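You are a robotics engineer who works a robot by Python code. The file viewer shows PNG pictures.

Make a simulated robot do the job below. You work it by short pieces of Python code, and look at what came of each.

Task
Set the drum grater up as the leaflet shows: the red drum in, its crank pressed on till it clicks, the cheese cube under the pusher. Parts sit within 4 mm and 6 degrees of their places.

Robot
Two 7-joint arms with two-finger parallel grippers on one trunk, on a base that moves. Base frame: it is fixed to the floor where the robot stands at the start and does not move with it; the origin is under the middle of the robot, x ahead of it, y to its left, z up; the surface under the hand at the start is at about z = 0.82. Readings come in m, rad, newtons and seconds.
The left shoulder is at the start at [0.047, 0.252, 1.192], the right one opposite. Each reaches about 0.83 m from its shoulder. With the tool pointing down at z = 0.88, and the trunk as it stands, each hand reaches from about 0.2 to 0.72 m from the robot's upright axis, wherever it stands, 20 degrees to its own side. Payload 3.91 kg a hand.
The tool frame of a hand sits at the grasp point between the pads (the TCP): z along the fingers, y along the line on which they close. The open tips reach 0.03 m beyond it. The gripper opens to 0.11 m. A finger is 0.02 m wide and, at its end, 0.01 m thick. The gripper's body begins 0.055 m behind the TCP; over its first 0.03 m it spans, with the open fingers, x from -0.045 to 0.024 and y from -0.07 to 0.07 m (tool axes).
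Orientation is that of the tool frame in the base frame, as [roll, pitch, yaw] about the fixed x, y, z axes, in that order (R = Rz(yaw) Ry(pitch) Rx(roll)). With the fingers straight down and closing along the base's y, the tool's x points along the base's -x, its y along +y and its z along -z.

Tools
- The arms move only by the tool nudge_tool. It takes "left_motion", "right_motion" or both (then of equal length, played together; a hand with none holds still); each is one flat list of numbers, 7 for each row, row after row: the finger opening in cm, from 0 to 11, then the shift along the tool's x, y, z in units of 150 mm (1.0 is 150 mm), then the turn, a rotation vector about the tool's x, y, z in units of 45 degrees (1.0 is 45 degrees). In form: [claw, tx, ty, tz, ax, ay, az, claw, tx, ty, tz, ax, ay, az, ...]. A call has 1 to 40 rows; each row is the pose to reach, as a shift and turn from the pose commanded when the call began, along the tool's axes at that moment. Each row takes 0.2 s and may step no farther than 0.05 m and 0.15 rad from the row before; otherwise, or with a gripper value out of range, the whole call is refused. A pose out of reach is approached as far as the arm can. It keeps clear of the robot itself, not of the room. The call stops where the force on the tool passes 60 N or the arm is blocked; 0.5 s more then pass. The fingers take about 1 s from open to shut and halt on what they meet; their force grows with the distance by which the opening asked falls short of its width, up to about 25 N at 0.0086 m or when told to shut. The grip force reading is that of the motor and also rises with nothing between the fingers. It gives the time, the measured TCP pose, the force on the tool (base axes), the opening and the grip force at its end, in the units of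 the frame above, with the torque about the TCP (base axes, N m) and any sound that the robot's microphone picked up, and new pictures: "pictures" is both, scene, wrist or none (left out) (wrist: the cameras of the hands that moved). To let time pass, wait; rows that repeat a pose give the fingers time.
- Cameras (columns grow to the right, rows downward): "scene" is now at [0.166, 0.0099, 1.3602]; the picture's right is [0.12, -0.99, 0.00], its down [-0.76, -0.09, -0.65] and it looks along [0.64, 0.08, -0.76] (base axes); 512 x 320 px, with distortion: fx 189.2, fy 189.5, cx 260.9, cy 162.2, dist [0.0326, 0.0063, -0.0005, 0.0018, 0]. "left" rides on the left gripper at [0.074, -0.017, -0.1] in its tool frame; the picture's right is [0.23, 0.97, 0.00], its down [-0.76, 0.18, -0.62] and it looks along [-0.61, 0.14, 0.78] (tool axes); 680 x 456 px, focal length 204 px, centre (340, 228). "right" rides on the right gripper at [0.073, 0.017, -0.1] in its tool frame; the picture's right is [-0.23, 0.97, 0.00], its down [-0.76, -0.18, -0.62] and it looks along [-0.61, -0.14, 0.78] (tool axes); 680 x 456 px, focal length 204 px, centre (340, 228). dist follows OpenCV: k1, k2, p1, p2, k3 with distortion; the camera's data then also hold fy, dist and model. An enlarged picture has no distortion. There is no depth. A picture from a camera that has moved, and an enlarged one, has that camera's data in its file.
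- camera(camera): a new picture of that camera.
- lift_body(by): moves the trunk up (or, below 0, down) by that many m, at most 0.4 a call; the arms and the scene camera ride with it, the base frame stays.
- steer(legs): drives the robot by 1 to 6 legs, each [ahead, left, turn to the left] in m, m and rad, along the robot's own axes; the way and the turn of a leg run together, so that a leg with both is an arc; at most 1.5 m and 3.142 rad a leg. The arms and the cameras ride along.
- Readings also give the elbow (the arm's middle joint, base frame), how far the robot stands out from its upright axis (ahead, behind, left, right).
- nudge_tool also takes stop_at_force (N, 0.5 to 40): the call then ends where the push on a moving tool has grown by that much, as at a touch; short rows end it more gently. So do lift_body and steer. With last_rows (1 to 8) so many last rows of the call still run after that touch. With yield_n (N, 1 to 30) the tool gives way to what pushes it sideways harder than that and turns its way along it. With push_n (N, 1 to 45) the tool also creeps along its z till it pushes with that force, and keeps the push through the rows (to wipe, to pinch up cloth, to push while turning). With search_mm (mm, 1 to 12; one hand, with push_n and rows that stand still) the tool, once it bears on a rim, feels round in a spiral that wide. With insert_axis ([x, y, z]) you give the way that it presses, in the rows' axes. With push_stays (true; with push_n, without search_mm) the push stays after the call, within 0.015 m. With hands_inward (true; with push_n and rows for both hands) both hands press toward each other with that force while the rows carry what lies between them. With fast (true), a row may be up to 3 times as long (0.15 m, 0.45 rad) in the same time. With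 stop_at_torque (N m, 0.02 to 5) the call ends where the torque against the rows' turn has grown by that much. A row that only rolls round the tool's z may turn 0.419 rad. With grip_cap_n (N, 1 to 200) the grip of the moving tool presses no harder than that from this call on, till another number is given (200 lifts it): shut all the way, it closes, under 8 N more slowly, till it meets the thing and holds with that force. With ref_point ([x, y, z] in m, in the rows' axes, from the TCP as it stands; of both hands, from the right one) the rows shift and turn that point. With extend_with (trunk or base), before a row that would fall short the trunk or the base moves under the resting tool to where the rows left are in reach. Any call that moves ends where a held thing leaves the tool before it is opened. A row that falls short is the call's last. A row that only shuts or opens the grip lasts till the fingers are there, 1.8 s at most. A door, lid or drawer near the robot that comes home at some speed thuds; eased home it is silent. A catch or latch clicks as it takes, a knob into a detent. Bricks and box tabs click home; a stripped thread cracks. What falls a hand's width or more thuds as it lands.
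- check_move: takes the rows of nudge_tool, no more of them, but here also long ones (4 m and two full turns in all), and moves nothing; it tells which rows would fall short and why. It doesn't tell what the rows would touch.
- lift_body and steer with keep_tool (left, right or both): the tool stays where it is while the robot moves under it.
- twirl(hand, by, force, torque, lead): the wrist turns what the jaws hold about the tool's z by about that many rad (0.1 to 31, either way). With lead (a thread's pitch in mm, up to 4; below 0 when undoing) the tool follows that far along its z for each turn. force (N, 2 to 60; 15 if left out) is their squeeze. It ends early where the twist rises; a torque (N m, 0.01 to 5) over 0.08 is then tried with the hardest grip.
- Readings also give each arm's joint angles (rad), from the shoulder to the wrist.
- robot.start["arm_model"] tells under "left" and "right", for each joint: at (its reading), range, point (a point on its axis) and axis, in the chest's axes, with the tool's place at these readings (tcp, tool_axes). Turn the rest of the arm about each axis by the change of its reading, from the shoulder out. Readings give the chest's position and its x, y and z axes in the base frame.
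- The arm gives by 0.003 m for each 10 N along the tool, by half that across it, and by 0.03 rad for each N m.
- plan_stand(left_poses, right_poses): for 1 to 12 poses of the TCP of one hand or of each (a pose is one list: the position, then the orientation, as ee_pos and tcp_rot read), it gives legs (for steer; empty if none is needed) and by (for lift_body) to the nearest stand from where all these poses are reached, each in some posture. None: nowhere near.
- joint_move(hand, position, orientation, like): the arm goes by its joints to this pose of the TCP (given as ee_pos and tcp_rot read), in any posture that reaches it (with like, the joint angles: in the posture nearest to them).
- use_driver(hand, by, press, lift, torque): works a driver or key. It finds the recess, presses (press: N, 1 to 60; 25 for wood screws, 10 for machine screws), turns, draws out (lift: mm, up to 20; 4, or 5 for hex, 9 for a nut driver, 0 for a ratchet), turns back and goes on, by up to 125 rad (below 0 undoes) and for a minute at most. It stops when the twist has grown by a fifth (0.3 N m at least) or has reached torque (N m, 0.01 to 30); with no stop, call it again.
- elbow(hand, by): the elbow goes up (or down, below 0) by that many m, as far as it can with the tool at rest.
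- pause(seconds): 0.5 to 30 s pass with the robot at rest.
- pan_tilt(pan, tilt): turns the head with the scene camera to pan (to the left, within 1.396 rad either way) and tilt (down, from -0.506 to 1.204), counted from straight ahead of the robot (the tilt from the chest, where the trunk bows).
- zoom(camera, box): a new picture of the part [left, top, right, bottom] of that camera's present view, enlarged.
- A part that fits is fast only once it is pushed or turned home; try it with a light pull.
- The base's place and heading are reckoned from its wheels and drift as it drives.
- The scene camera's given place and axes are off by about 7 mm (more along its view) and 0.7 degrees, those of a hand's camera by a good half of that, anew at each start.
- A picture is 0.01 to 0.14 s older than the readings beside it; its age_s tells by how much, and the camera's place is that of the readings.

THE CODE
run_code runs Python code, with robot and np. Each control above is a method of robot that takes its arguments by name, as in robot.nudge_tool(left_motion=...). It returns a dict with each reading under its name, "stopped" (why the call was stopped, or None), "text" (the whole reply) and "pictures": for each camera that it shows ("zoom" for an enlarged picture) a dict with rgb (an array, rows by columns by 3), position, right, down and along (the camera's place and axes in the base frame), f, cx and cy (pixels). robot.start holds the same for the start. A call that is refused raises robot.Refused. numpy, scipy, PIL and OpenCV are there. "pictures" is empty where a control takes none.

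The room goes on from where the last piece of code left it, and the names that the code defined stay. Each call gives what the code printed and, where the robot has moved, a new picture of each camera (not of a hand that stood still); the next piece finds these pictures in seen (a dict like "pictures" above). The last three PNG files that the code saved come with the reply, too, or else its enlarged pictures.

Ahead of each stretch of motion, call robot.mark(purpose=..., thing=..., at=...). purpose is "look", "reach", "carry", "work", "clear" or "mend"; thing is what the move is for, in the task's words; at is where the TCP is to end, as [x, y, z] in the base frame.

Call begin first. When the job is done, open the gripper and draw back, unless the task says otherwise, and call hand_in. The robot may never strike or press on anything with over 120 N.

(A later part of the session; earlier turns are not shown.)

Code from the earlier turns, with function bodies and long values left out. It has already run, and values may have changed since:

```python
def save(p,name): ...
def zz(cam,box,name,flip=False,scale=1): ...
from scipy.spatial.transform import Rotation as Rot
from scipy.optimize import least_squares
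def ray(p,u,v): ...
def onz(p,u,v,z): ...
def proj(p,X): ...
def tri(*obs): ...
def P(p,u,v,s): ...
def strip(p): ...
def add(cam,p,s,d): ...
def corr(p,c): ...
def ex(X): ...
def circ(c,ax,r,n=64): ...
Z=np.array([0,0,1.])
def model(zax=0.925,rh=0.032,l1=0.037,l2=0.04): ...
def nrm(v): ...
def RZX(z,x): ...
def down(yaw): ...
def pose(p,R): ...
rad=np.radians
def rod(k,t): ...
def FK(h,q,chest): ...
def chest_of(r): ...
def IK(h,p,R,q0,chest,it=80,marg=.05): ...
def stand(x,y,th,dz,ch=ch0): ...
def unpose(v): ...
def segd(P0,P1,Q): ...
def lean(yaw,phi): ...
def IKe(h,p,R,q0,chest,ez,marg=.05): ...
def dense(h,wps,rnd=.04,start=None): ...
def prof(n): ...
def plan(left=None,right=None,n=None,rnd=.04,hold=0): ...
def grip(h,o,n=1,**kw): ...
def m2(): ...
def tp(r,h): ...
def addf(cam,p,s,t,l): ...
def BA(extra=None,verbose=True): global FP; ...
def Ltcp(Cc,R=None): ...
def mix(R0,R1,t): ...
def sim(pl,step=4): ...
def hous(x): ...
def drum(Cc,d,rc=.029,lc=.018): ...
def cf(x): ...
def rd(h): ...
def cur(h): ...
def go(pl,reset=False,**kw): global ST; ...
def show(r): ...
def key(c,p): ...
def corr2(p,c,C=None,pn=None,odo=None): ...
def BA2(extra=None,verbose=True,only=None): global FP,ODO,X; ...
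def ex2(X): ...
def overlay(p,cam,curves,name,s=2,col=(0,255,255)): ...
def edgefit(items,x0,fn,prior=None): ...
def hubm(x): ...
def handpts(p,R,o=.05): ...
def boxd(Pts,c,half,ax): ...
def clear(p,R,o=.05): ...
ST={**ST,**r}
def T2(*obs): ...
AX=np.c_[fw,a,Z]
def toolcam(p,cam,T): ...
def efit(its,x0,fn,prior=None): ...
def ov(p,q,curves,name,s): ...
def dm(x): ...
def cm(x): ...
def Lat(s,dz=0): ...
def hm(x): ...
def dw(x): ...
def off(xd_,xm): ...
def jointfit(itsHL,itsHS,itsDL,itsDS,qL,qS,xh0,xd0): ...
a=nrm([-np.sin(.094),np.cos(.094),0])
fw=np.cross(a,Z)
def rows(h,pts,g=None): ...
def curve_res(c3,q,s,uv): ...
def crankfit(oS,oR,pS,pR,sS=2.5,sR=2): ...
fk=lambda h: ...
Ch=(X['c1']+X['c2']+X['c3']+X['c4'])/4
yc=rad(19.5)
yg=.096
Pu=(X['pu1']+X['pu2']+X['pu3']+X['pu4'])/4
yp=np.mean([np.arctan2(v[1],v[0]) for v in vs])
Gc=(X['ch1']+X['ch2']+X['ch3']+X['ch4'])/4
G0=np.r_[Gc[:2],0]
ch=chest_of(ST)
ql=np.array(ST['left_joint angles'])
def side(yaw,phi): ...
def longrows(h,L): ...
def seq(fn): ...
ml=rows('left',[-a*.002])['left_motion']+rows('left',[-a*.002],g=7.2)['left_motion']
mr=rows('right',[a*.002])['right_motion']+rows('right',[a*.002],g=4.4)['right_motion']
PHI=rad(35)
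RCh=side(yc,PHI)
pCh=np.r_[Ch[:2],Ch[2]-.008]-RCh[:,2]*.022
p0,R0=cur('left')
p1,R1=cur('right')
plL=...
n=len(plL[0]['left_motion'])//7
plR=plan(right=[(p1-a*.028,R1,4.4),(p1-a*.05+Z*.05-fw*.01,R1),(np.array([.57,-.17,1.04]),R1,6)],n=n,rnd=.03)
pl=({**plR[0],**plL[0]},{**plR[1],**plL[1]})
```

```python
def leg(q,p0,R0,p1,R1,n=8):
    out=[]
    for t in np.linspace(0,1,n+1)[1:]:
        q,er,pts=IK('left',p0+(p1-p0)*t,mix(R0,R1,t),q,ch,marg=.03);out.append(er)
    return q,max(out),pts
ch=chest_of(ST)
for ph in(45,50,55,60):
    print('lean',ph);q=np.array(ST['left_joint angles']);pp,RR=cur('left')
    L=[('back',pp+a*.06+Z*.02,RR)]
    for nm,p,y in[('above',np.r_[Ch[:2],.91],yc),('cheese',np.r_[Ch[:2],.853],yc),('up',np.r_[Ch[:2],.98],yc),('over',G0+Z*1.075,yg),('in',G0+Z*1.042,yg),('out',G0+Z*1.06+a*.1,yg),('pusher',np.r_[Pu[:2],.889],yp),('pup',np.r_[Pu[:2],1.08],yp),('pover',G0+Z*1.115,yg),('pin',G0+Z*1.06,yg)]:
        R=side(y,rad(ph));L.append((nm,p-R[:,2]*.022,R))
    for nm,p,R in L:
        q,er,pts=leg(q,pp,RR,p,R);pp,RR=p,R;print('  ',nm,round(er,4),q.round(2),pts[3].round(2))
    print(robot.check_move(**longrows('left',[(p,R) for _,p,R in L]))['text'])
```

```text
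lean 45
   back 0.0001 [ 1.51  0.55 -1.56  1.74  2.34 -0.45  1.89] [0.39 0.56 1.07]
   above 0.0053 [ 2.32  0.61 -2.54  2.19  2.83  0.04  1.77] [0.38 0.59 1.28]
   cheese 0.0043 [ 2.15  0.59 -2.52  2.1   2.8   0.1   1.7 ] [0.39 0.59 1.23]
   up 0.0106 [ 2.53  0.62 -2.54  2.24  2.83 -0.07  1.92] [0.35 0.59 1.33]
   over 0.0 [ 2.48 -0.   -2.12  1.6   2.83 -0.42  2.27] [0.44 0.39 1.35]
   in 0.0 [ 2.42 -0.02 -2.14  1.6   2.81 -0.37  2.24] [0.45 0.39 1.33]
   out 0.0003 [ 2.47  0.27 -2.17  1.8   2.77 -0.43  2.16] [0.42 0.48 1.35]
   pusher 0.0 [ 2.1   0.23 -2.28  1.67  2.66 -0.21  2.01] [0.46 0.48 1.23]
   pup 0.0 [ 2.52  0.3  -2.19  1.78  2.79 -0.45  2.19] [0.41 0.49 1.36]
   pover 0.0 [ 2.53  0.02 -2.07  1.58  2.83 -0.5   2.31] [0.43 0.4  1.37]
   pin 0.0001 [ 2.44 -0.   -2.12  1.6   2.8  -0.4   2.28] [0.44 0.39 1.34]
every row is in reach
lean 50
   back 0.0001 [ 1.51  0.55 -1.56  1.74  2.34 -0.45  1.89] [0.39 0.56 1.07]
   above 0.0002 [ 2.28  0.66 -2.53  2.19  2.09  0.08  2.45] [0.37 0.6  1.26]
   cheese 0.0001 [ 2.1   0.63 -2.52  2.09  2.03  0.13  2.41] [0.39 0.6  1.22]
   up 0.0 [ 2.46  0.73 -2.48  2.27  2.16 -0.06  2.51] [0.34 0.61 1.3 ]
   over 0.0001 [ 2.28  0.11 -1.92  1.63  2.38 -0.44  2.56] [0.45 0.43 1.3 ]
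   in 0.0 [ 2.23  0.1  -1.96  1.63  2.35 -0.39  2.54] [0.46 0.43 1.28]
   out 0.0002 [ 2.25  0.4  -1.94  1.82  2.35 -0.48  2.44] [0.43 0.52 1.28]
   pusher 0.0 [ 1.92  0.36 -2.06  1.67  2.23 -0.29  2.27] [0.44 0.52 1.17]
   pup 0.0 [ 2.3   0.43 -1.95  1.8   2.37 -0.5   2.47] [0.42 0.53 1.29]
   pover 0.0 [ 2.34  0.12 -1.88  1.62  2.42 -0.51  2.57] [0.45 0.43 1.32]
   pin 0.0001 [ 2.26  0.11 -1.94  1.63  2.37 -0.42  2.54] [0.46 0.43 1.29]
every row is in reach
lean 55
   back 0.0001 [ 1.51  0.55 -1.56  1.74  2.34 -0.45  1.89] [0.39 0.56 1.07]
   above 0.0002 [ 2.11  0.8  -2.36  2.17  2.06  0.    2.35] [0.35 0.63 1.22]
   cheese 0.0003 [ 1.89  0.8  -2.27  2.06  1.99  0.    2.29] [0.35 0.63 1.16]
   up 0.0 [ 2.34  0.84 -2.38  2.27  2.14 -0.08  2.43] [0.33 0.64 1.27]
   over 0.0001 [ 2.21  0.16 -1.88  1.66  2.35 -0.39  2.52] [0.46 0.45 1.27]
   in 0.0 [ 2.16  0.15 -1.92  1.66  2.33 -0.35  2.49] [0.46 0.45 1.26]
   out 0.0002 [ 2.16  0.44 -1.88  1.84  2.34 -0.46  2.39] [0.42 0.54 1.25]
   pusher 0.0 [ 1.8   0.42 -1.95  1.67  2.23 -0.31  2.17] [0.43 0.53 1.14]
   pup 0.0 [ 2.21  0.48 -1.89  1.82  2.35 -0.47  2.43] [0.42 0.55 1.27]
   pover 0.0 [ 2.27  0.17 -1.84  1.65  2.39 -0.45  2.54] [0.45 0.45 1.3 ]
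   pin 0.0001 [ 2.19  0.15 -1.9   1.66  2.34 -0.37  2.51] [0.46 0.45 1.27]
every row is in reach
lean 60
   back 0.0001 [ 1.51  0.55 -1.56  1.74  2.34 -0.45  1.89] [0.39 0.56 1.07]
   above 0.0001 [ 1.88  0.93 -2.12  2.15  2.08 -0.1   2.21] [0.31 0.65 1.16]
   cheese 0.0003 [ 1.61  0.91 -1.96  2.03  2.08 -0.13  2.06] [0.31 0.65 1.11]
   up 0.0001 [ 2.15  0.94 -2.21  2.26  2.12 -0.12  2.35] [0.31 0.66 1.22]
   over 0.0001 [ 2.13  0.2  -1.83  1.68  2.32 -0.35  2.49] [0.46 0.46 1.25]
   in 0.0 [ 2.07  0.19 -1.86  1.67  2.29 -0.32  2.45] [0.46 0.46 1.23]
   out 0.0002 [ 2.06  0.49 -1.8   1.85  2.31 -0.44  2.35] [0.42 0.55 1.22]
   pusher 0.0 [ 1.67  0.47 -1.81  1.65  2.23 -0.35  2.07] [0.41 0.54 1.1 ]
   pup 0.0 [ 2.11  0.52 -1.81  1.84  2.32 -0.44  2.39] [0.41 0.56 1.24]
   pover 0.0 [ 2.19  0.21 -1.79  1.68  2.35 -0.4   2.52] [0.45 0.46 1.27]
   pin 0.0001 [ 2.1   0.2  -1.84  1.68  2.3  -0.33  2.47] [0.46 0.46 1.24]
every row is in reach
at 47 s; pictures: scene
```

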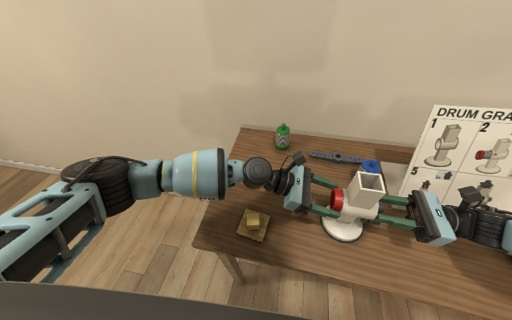

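```python
PHI=rad(60)
RCh=side(yc,PHI);pCh=np.r_[Ch[:2],Ch[2]-.007]-RCh[:,2]*.020
ac=np.array([-np.sin(yc),np.cos(yc),0])
p0,R0=cur('left');p1,R1=cur('right')
plL=plan(left=[(p0+a*.035+Z*.004,R0,7.2),(p0+a*.11+Z*.015-fw*.025,mix(R0,RCh,.4),6.6),(pCh+Z*.04+ac*.02,RCh,5.8)],rnd=.03,n=9)
plR=plan(right=[(p1-a*.028,R1,4.4),(p1-a*.05+Z*.05-fw*.01,R1),(np.array([.57,-.17,1.04]),R1,6)],n=9,rnd=.03)
pl=({**plR[0],**plL[0]},{**plR[1],**plL[1]})
t=robot.check_move(**pl[0])['text'];print(t,[float(clear(p,R,.07)['push']) for p,R in pl[1]['left']])
if t.startswith('every'):
    robot.mark(purpose='reach',thing='cheese cube',at=list(map(float,pCh)))
    r=go(pl)
    pL14=zz('left',[260,150,420,290],'z1.png',False,2)
    pS20=zz('scene',[205,175,325,250],'z2.png',False,2.5)
    pR18=zz('right',[250,130,430,290],'z3.png',False,1.5)
```

```text
every row is in reach [0.022, 0.033, 0.036, 0.04, 0.052, 0.073, 0.097, 0.117, 0.126]
left read-pred [-0.0001  0.0016  0.0019] [ 0.     0.    -0.001]
right read-pred [ 0.0001 -0.0012  0.0005] [0.007 0.005 0.   ]
stopped: None
clock: 49.3
left_ee_pos: [0.4999, 0.2823, 0.9057]
left_tcp_rot: [3.141, -1.047, -1.231]
left_contact_force: [0.0, 0.2, -0.4]
left_wrist_torque: [0.01, 0.01, -0.02]
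left_opening: 0.0577
left_finger_force: 0.0
left_joint angles: [1.724, 1.007, -1.988, 2.128, 2.093, -0.182, 2.105]
left_elbow: [0.2864, 0.6625, 1.1402]
right_ee_pos: [0.5701, -0.1712, 1.0405]
right_tcp_rot: [-0.555, -1.567, -0.922]
right_contact_force: [0.5, 0.2, -0.6]
right_wrist_torque: [0.02, 0.01, -0.01]
right_opening: 0.0592
right_finger_force: 0.2
right_joint angles: [1.838, 1.548, -1.944, 1.78, 0.051, 1.262, -2.049]
right_elbow: [0.3276, -0.4494, 1.1787]
robot x, y, heading: [0.1421, 0.1135, 0.176]
at 49 s; pictures: scene, right, left, z1.png, z2.png, z3.png
```

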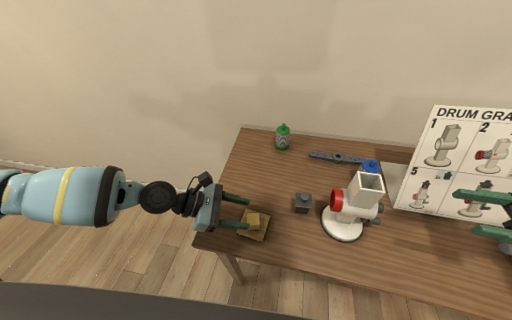

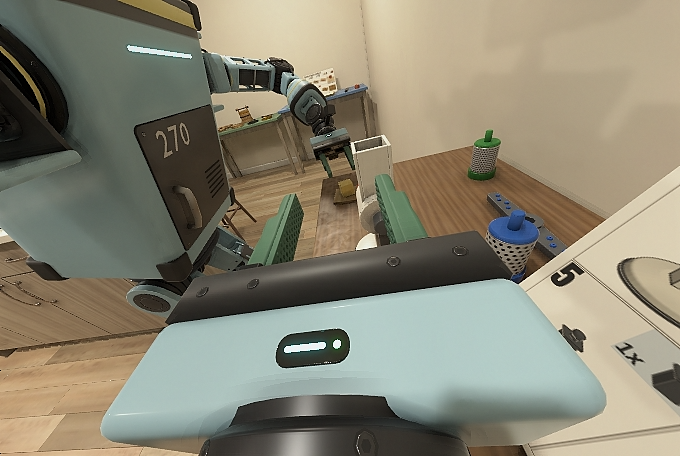

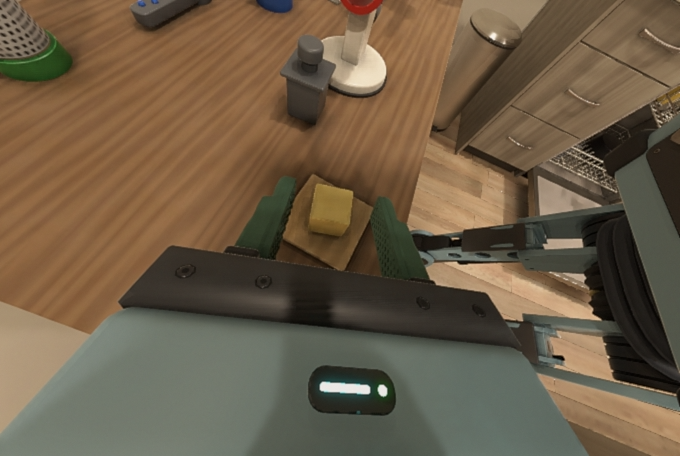

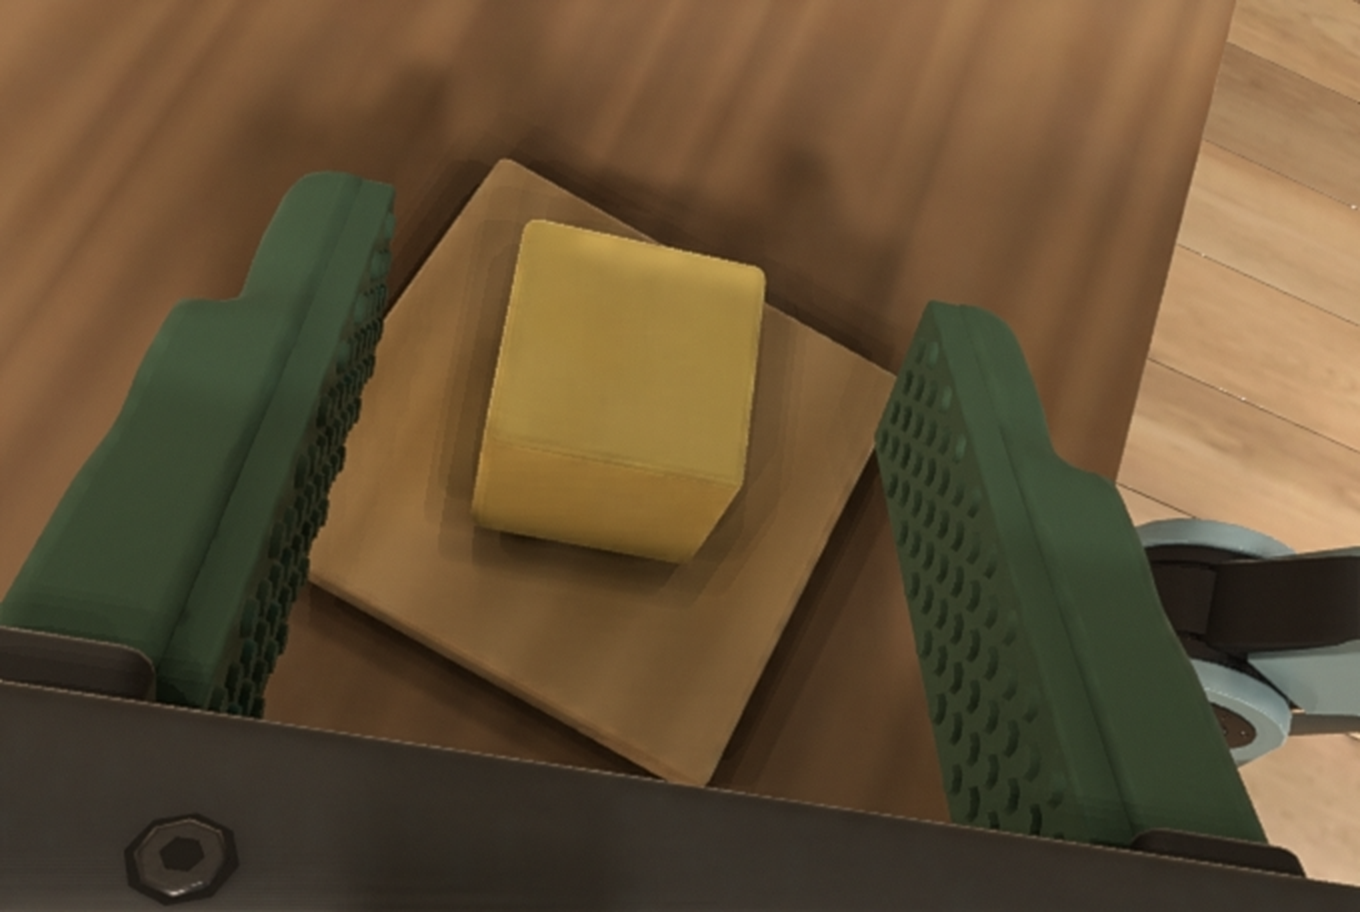

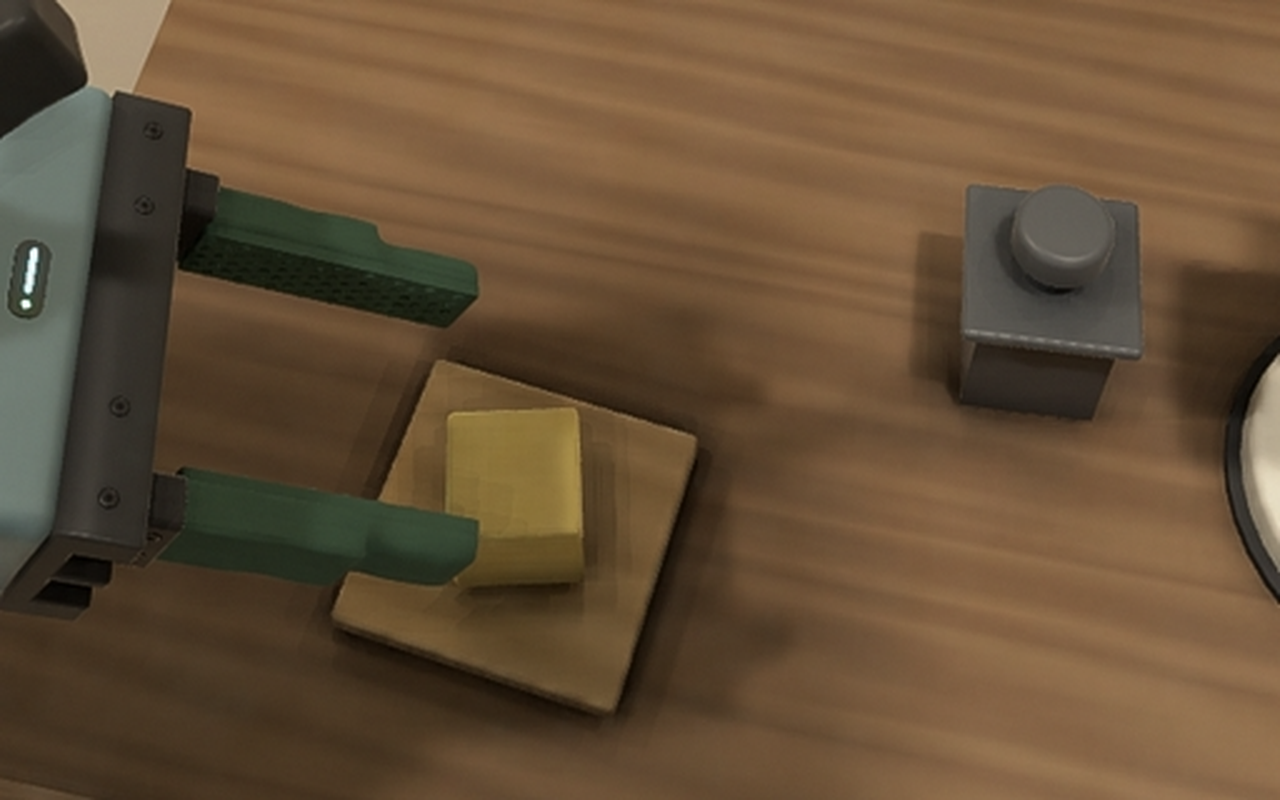

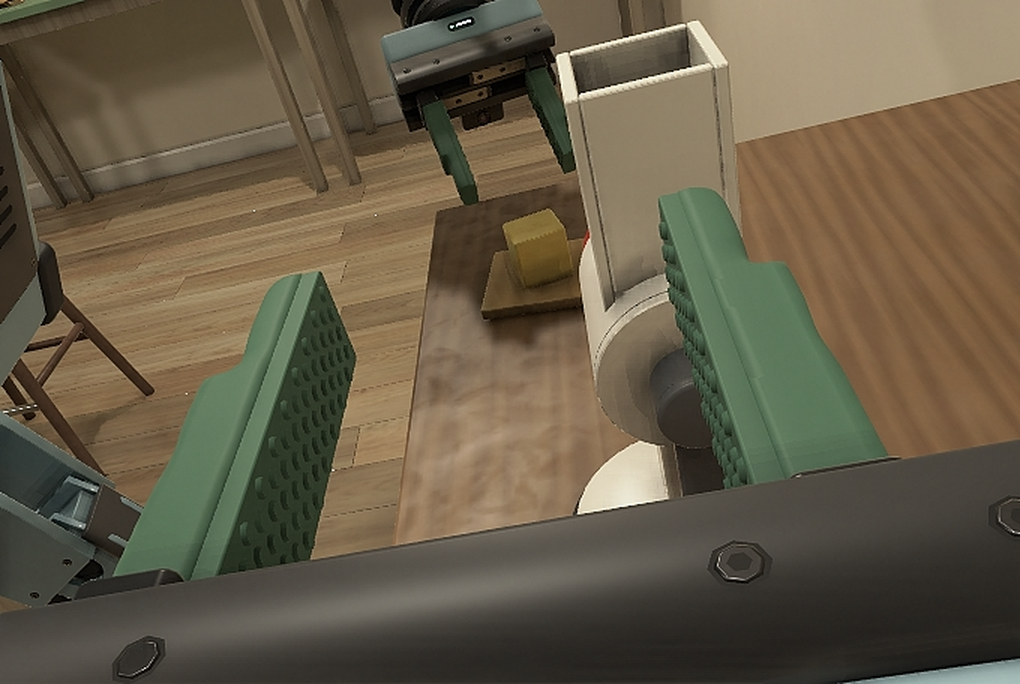

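```python
qL=corr(pL14,'left')
cs=[onz(qL,*P(pL14,u,v,2)[1:],.8608) for u,v in[(743,482),(767,268),(526,219),(486,438)]]
print(np.array(cs),np.mean(cs,0),Ch)
c1,c2,c3,c4=cs;print([np.degrees(np.arctan2(v[1],v[0])) for v in(c3-c2,c4-c1,np.cross(c1-c2,Z),np.cross(c4-c3,Z))],[np.linalg.norm(v) for v in(c3-c2,c4-c1,c1-c2,c4-c3)])
print(rd('left')[0],cur('left')[0],fk('left'))
```

```text
[[0.4907 0.2551 0.8608]
 [0.5018 0.2232 0.8608]
 [0.5347 0.2353 0.8608]
 [0.5233 0.2674 0.8608]] [0.5126 0.2452 0.8608] [0.5124 0.2455 0.8608]
[np.float64(20.18572854193199), np.float64(20.569067182023463), np.float64(19.164616224905267), np.float64(19.714170953930086)] [np.float64(0.03506710738044014), np.float64(0.03474529834885155), np.float64(0.033831266830816095), np.float64(0.03405951026661536)]
[0.4999 0.2823 0.9057] [0.5    0.2812 0.9044] [0.4995 0.2823 0.905 ]
at 49 s; pictures: none, as the robot has not moved
```

```python
yc=rad(19.8);RCh=side(yc,PHI);pCh=np.r_[Ch[:2],Ch[2]-.007]-RCh[:,2]*.020
r=go(plan(left=[(pCh,RCh,4.9)],n=4))
r=grip('left',0,grip_cap_n=8,pictures='both')
pL15=zz('left',[270,150,410,270],'z1.png',False,2);TL15=rd('left')
pS21=zz('scene',[205,185,301,245],'z2.png',False,2)
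```

```text
left read-pred [-0.0016 -0.0002  0.0028] [-0.001  0.003 -0.005]
right read-pred [ 0.0002 -0.0007  0.0002] [ 0.002  0.001 -0.001]
stopped: None
clock: 50.4
left_ee_pos: [0.505, 0.2616, 0.8666]
left_tcp_rot: [3.136, -1.047, -1.225]
left_contact_force: [-0.1, -0.2, -0.8]
left_wrist_torque: [-0.02, 0.01, 0.02]
left_opening: 0.0492
left_finger_force: 0.1
left_joint angles: [1.613, 0.909, -1.969, 2.035, 2.075, -0.12, 2.072]
left_elbow: [0.3062, 0.6443, 1.113]
right_ee_pos: [0.5702, -0.1711, 1.0404]
right_tcp_rot: [2.299, -1.571, 2.506]
right_contact_force: [-0.4, 0.3, -0.1]
right_wrist_torque: [0.01, -0.01, -0.01]
right_opening: 0.0592
right_finger_force: 0.1
right_joint angles: [1.838, 1.548, -1.944, 1.78, 0.051, 1.262, -2.049]
right_elbow: [0.3276, -0.4494, 1.1787]
robot x, y, heading: [0.1421, 0.1135, 0.176]
left read-pred [-0.0011 -0.0001  0.0019] [-0.     0.001 -0.002]
right read-pred [ 0.0001 -0.0005  0.0001] [ 0.003  0.002 -0.001]
stopped: None
clock: 51.7
left_ee_pos: [0.505, 0.2616, 0.8666]
left_tcp_rot: [3.138, -1.047, -1.225]
left_contact_force: [0.4, -0.4, -0.7]
left_mean force: [-0.08, 0.08, 0.04]
left_wrist_torque: [0.02, -0.01, -0.01]
left_opening: 0.0346
left_finger_force: 7.2
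left_joint angles: [1.614, 0.909, -1.97, 2.035, 2.075, -0.12, 2.073]
left_elbow: [0.3062, 0.6443, 1.113]
right_ee_pos: [0.5702, -0.1711, 1.0403]
right_tcp_rot: [-0.796, -1.569, -0.682]
right_contact_force: [0.3, -0.6, -0.5]
right_mean force: [-0.14, 0.06, 0.14]
right_wrist_torque: [0.01, 0.01, 0.02]
right_opening: 0.0592
right_finger_force: 0.0
right_joint angles: [1.836, 1.548, -1.944, 1.78, 0.051, 1.262, -2.051]
right_elbow: [0.3276, -0.4494, 1.1787]
robot x, y, heading: [0.1421, 0.1135, 0.176]
at 52 s; pictures: scene, right, left, z1.png, z2.png
```

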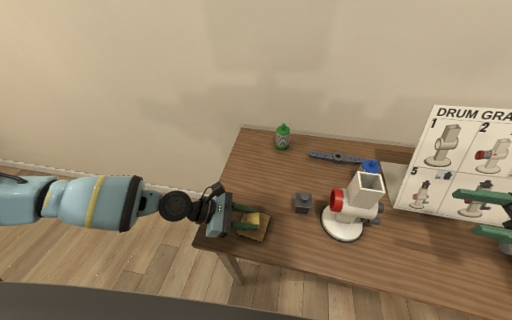

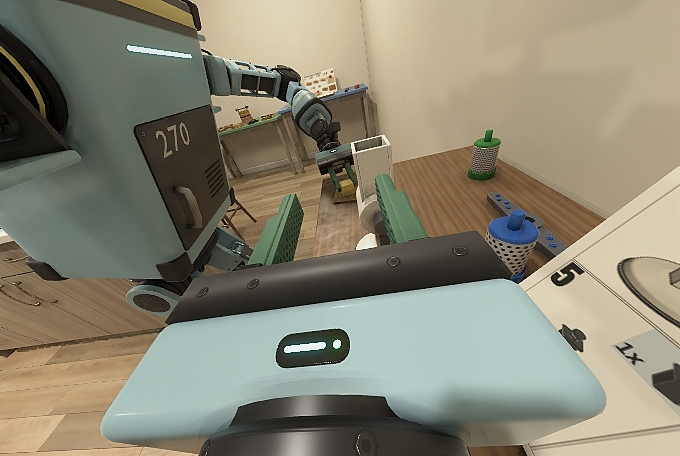

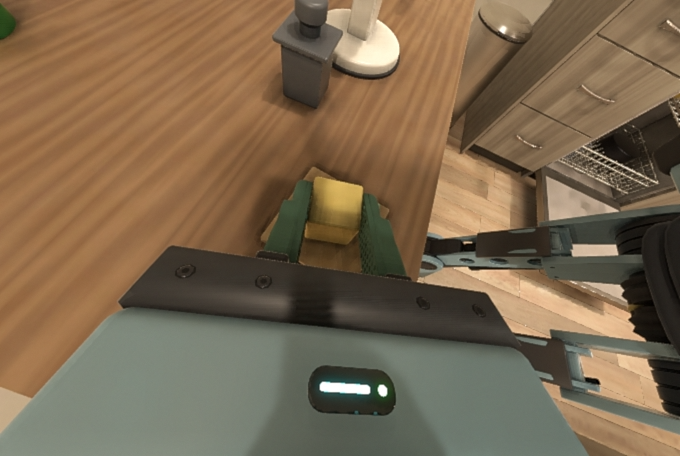

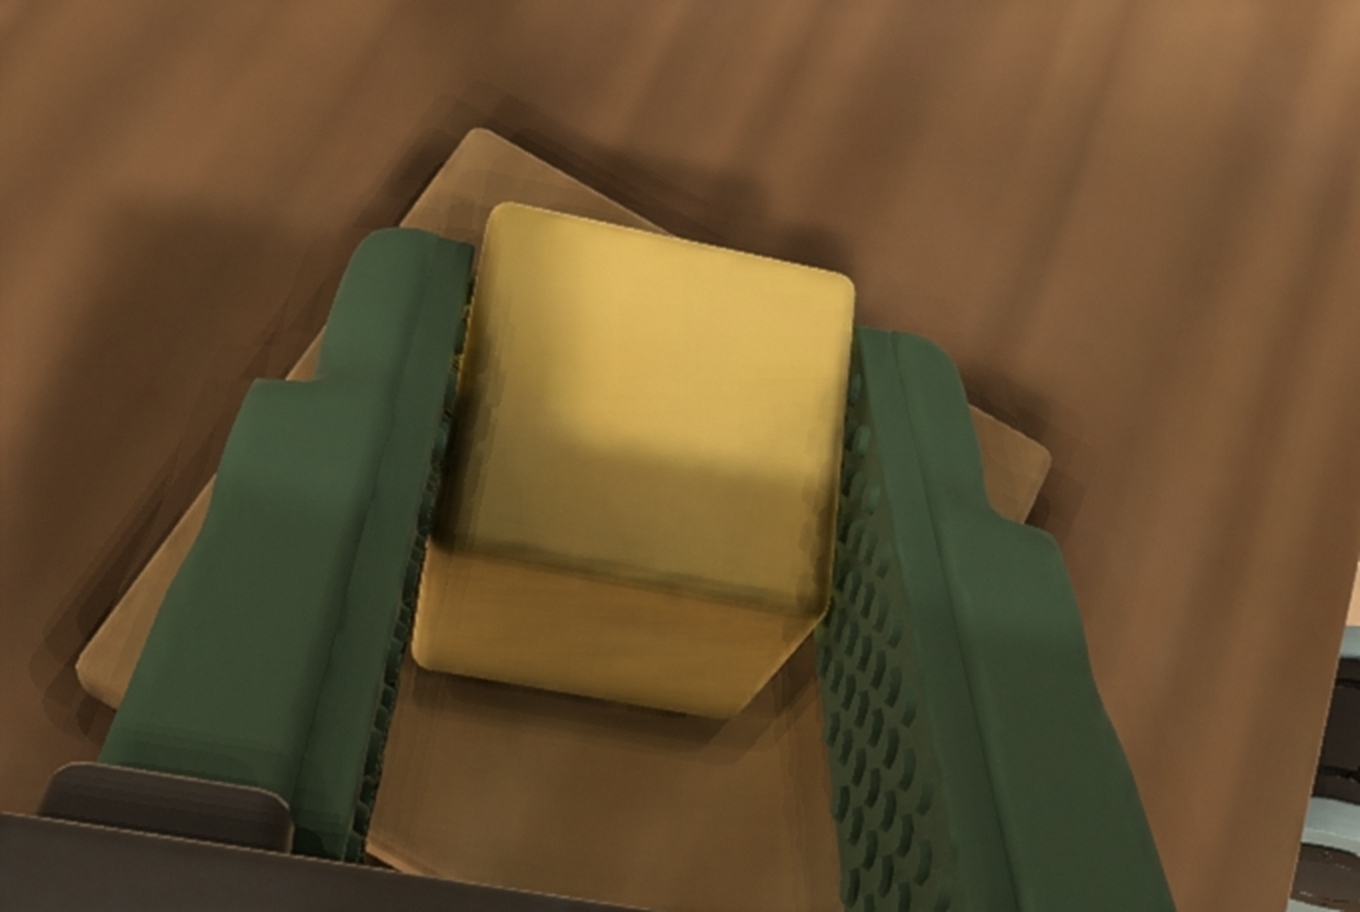

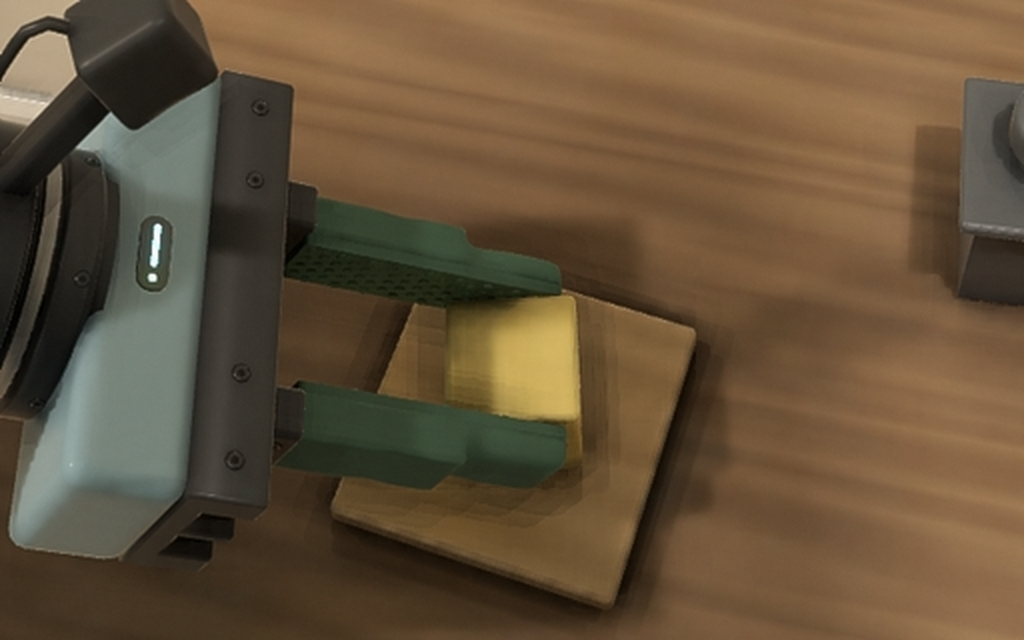

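```python
qL=corr(pL15,'left')
cs=[onz(qL,*P(pL15,u,v,2)[1:],.8606) for u,v in[(828,615),(858,278),(494,199),(431,548)]];ct=np.mean(cs,0);print(ct,[np.linalg.norm(cs[i]-cs[i-1]) for i in range(4)])
dCh=TL15[1].T@(ct-TL15[0]);print(dCh)
RG_=side(yg,PHI);p0,R0=cur('left')
at=lambda top,R=RG_: top-R@dCh
pl=plan(left=[(p0+Z*.05,R0),(at(G0+a*.13-fw*.025+Z*1.07,mix(R0,RG_,.8)),mix(R0,RG_,.8)),(at(G0+a*.05+Z*1.085),RG_),(at(G0+Z*1.076),RG_)],rnd=.05)
t=robot.check_move(**pl[0])['text'];print(t)
for p,R in pl[1]['left']:
    c=p+R@dCh;print(((c-G0)@AX).round(3),end=' ')
if t.startswith('every'):
    robot.mark(purpose='carry',thing='cheese cube into the chute',at=list(map(float,at(G0+Z*1.052))))
    r=go(pl)
    pL16=zz('left',[270,150,410,270],'z1.png',False,2)
    pS22=zz('scene',[325,150,421,210],'z2.png',False,2.5)
    pR19=zz('right',[315,100,425,180],'z3.png',False,1.5)
```

```text
[0.5134 0.2463 0.8606] [np.float64(0.03419307589699519), np.float64(0.03435974505102135), np.float64(0.034654470240158275), np.float64(0.0348439457919593)]
[ 0.0034 -0.0027  0.0179]
every row is in reach
[-0.06   0.25   0.875] [-0.059  0.247  0.904] [-0.054  0.23   0.937] [-0.047  0.207  0.967] [-0.041  0.184  0.997] [-0.034  0.162  1.027] [-0.027  0.138  1.057] [-0.018  0.108  1.074] [-0.007  0.073  1.081] [-0.001  0.036  1.082] [0.    0.012 1.078] [0.    0.    1.076] left read-pred [-0.0007 -0.0029 -0.0011] [ 0.004 -0.002  0.001]
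right read-pred [ 0.0001 -0.0004  0.0002] [ 0.001  0.    -0.001]
stopped: None
clock: 54.5
left_ee_pos: [0.5922, 0.0171, 1.0809]
left_tcp_rot: [-3.137, -1.043, -1.478]
left_contact_force: [-0.3, 0.0, -0.1]
left_wrist_torque: [-0.02, -0.02, 0.0]
left_opening: 0.0346
left_finger_force: 7.1
left_joint angles: [2.152, 0.176, -1.874, 1.686, 2.386, -0.312, 2.436]
left_elbow: [0.459, 0.4569, 1.2582]
right_ee_pos: [0.5702, -0.1711, 1.0404]
right_tcp_rot: [2.461, -1.571, 2.344]
right_contact_force: [0.6, -0.4, 0.0]
right_wrist_torque: [-0.02, 0.0, 0.0]
right_opening: 0.0592
right_finger_force: 0.0
right_joint angles: [1.838, 1.548, -1.944, 1.78, 0.051, 1.262, -2.049]
right_elbow: [0.3276, -0.4494, 1.1787]
robot x, y, heading: [0.1421, 0.1135, 0.176]
at 55 s; pictures: scene, right, left, z1.png, z2.png, z3.png
```

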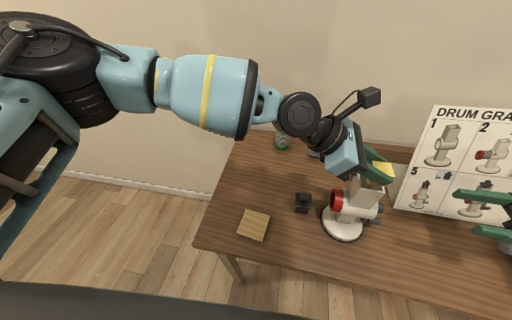

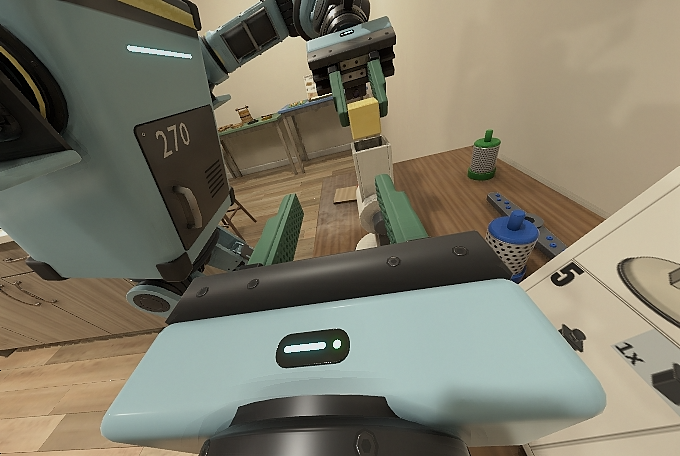

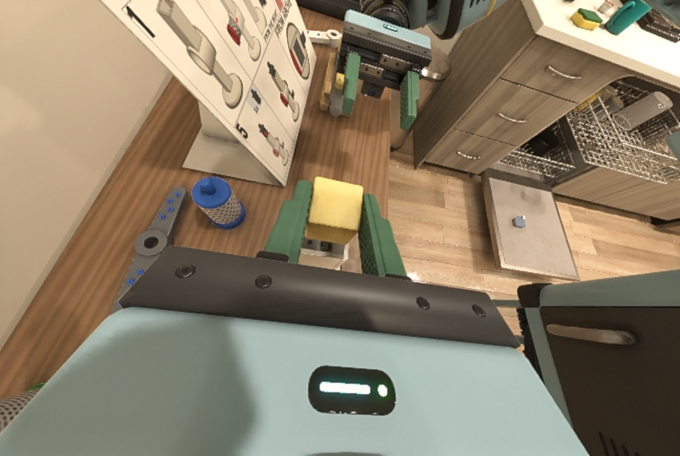

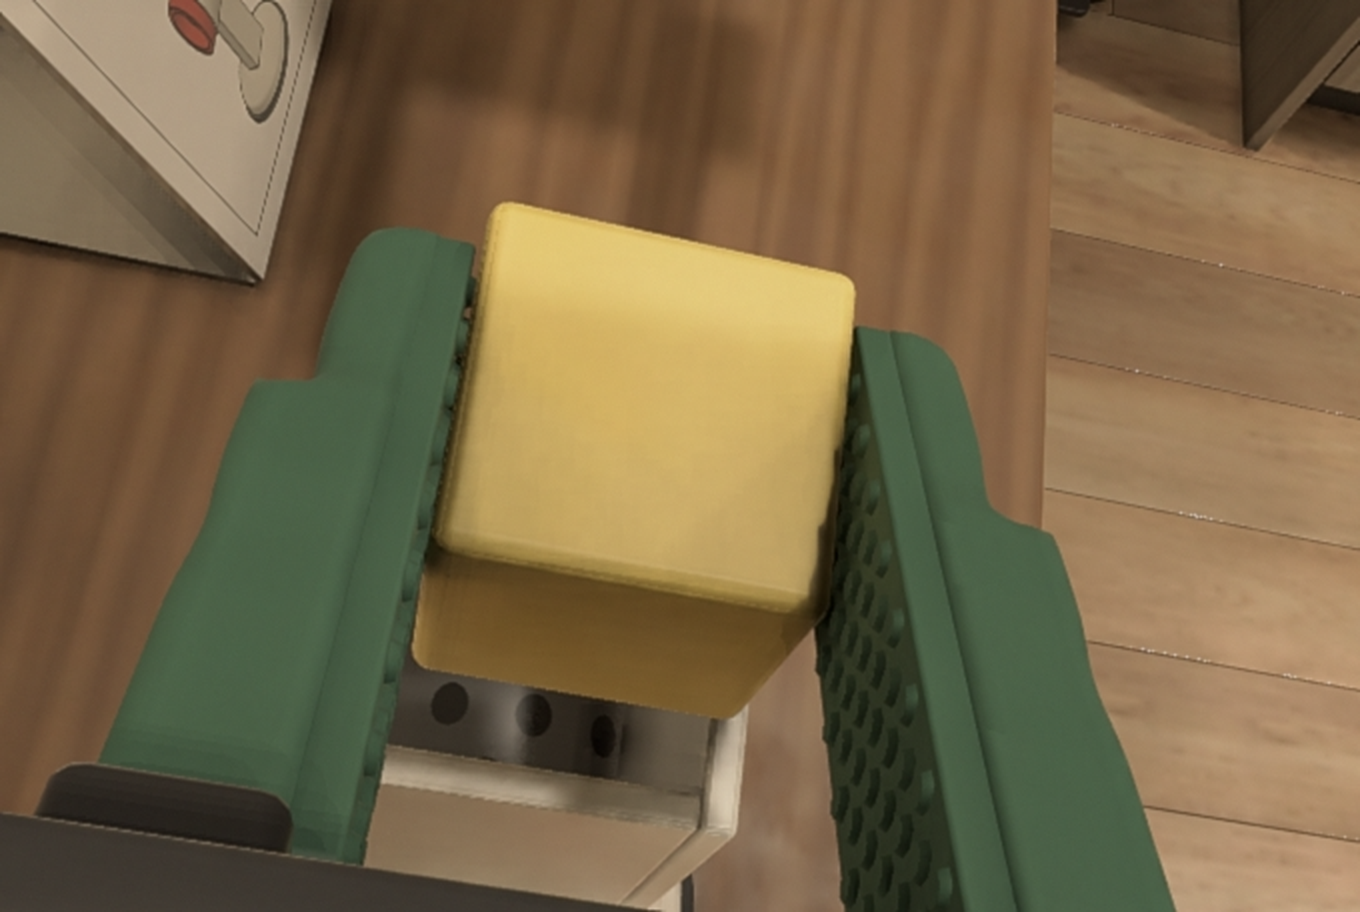

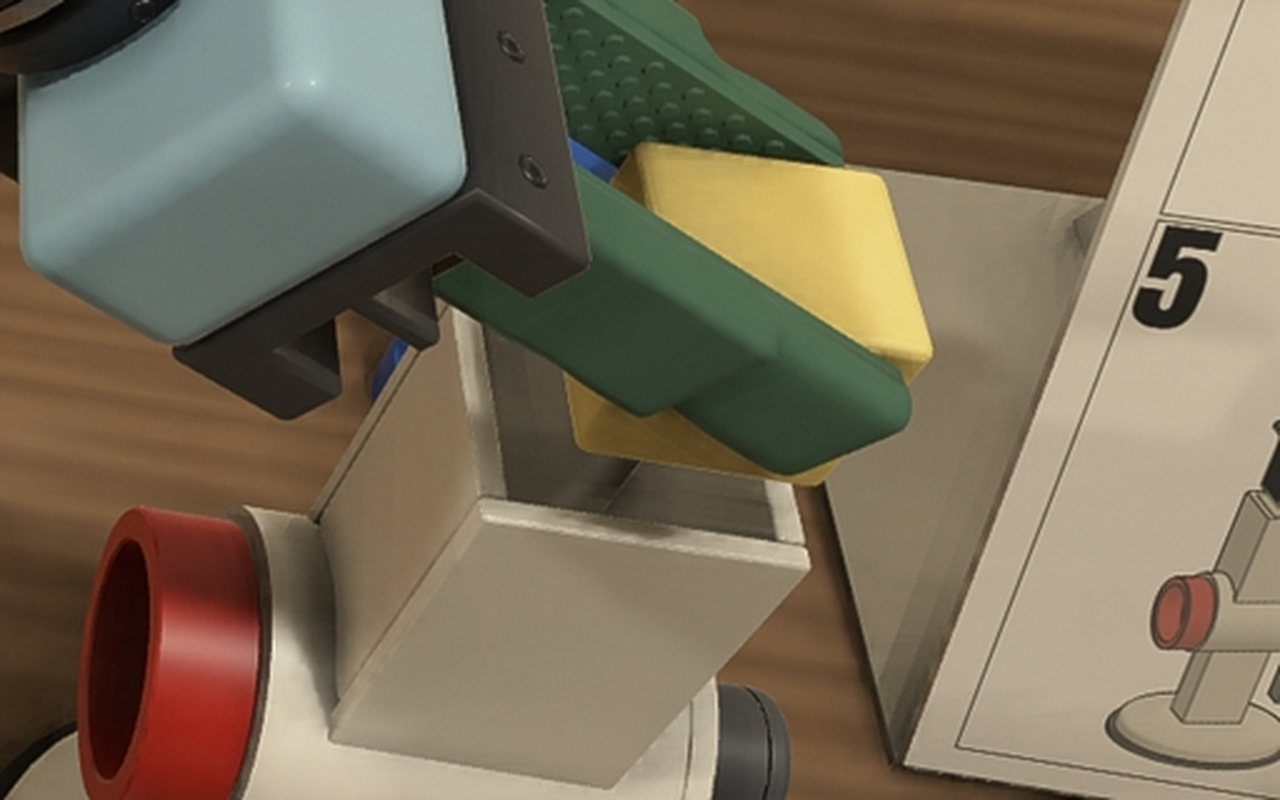

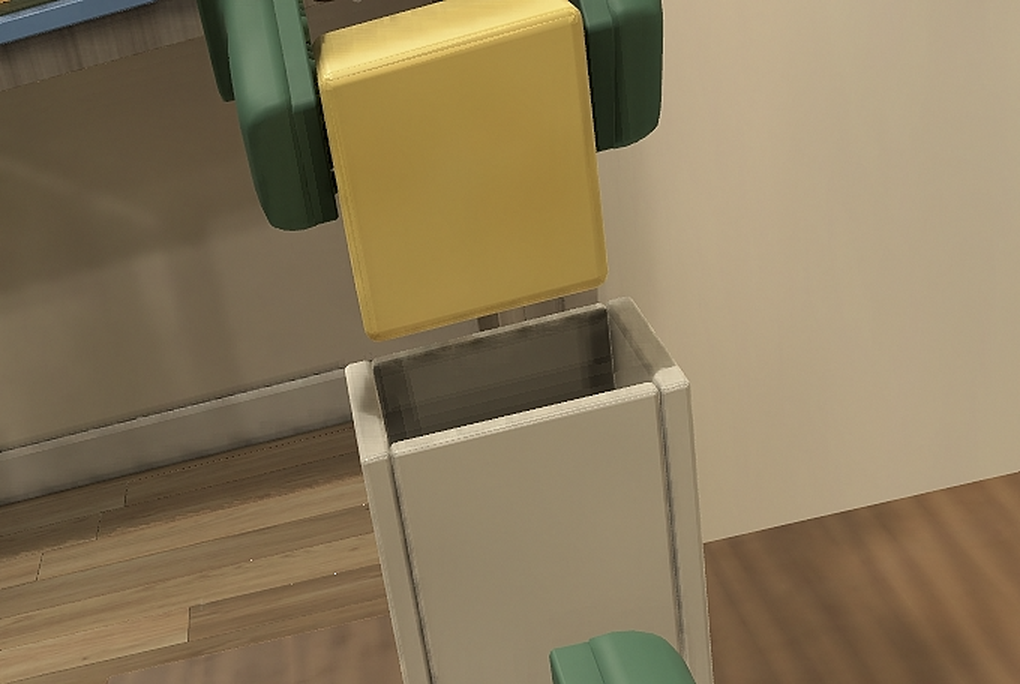

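```python
def relfit(obs,shape,x0):
    # obs: (q,s,'chute'/'obj',local point,(u,v)); each camera gets a small free image shift fixed by the chute points
    qs=[];[qs.append(o[0]) for o in obs if not any(o[0] is q for q in qs)]
    def f(x):
        r=[]
        for q,s,k,loc,uv in obs:
            j=[i for i,qq in enumerate(qs) if qq is q][0]
            W=Gc+AX@loc if k=='chute' else Gc+AX@(x[:3]*.001+rod(Z,x[3]*.01)@np.array(loc))
            r+=list((proj(q,W+x[4+3*j:7+3*j]*.001)[0]-((np.array(uv)+.5)/s-.5))/1.0)
        return np.r_[r,x[4:]/1.5,x[3]/2]
    s=least_squares(f,np.r_[x0,np.zeros(3*len(qs))]);print('offset mm (fw,a,z)',s.x[:3].round(1),'yaw deg',np.degrees(s.x[3]*.01).round(1),s.x[4:].round(1));print(s.fun.round(1));return s.x
AX=np.c_[np.cross(nrm([-np.sin(yg),np.cos(yg),0]),Z),nrm([-np.sin(yg),np.cos(yg),0]),Z]
qS=corr2(pS22,'scene');qL=corr(pL16,'left');qR=corr(pR19,'right');h=.0173;w=.0236
obs=[(qS,2.5,'chute',[-w,w,0],(484,519)),(qS,2.5,'chute',[-w,-w,0],(811,567)),(qL,2,'chute',[-w,w,0],(734,833)),(qR,1.5,'chute',[-w,-w,0],(362,462)),(qR,1.5,'chute',[w,-w,0],(690,381)),(qR,1.5,'chute',[-w,w,0],(345,366)),(qR,1.5,'chute',[w,w,0],(629,296)),
(qS,2.5,'obj',[-h,h,0],(577,450)),(qS,2.5,'obj',[-h,-h,0],(822,488)),(qS,2.5,'obj',[-h,-h,2*h],(934,358)),(qS,2.5,'obj',[h,-h,2*h],(882,172)),(qS,2.5,'obj',[h,h,2*h],(639,141)),
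(qL,2,'obj',[-h,h,0],(738,721)),(qL,2,'obj',[h,h,0],(411,666)),(qL,2,'obj',[-h,-h,2*h],(858,278)),(qL,2,'obj',[h,-h,2*h],(494,199)),
(qR,1.5,'obj',[-h,-h,0],(367,343)),(qR,1.5,'obj',[h,-h,0],(609,285)),(qR,1.5,'obj',[-h,-h,2*h],(318,76))]
xo=relfit(obs,None,[0,0,12,0])
```

```text
offset mm (fw,a,z) [-2.4 -2.  14.3] yaw deg -0.0 [ 0.9 -0.9 -1.5 -0.2 -3.5 -1.5 -1.5  1.  -0.4]
[ 0.7 -0.9 -0.8  0.4 -0.7 -0.2 -0.4 -1.3 -1.5  1.6  0.7 -0.8  0.5 -0.  -0.4  1.6 -1.2  1.5  1.6 -0.6  0.7 -0.4 -0.9 -1.6 -0.9  1.2  0.6  0.9  0.1
 -0.8  0.6 -0.7  0.2  1.4  1.1  0.5 -0.3 -1.4  0.6 -0.6 -1.  -0.1 -2.4 -1.  -1.   0.7 -0.3 -0. ]
at 55 s; pictures: none, as the robot has not moved
```

```python
c=AX@[.0023,.002,0]
pts=[c*.6-Z*.003,c-Z*.007]+[c-Z*s for s in(.012,.017,.021,.0245)]
r=go(rows('left',pts),stop_at_force=2.5,pictures='both')
pS23=zz('scene',[325,150,421,210],'z2.png',False,2)
pR20=zz('right',[315,100,425,180],'z3.png',False,1.5)
```

```text
left read-pred [ 0.0013 -0.0006  0.0111] [ 0.003 -0.002 -0.001]
right read-pred [ 0.0001 -0.0003  0.    ] [ 0.002  0.002 -0.   ]
stopped: stopped in row 5 (left hand): the force on the tool changed by as much as was asked; the commanded pose now lies on the row's line, as far along as the tool got
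clock: 56.0
left_ee_pos: [0.5961, 0.0207, 1.0683]
left_tcp_rot: [-3.135, -1.043, -1.481]
left_contact_force: [-0.1, 0.2, -1.0]
left_wrist_torque: [0.04, -0.02, -0.02]
left_opening: 0.0346
left_finger_force: 7.4
left_joint angles: [2.114, 0.18, -1.873, 1.669, 2.37, -0.316, 2.412]
left_elbow: [0.4592, 0.4572, 1.2434]
right_ee_pos: [0.5702, -0.1711, 1.0403]
right_tcp_rot: [-0.879, -1.568, -0.599]
right_contact_force: [0.0, 0.0, -0.3]
right_wrist_torque: [0.0, -0.01, -0.02]
right_opening: 0.0592
right_finger_force: 0.1
right_joint angles: [1.838, 1.548, -1.944, 1.78, 0.051, 1.262, -2.049]
right_elbow: [0.3276, -0.4494, 1.1787]
robot x, y, heading: [0.1421, 0.1135, 0.176]
stopped in row 5 (left hand): the force on the tool changed by as much as was asked; the commanded pose now lies on the row's line, as far along as the tool got
at 56 s; pictures: scene, right, left, z2.png, z3.png
```

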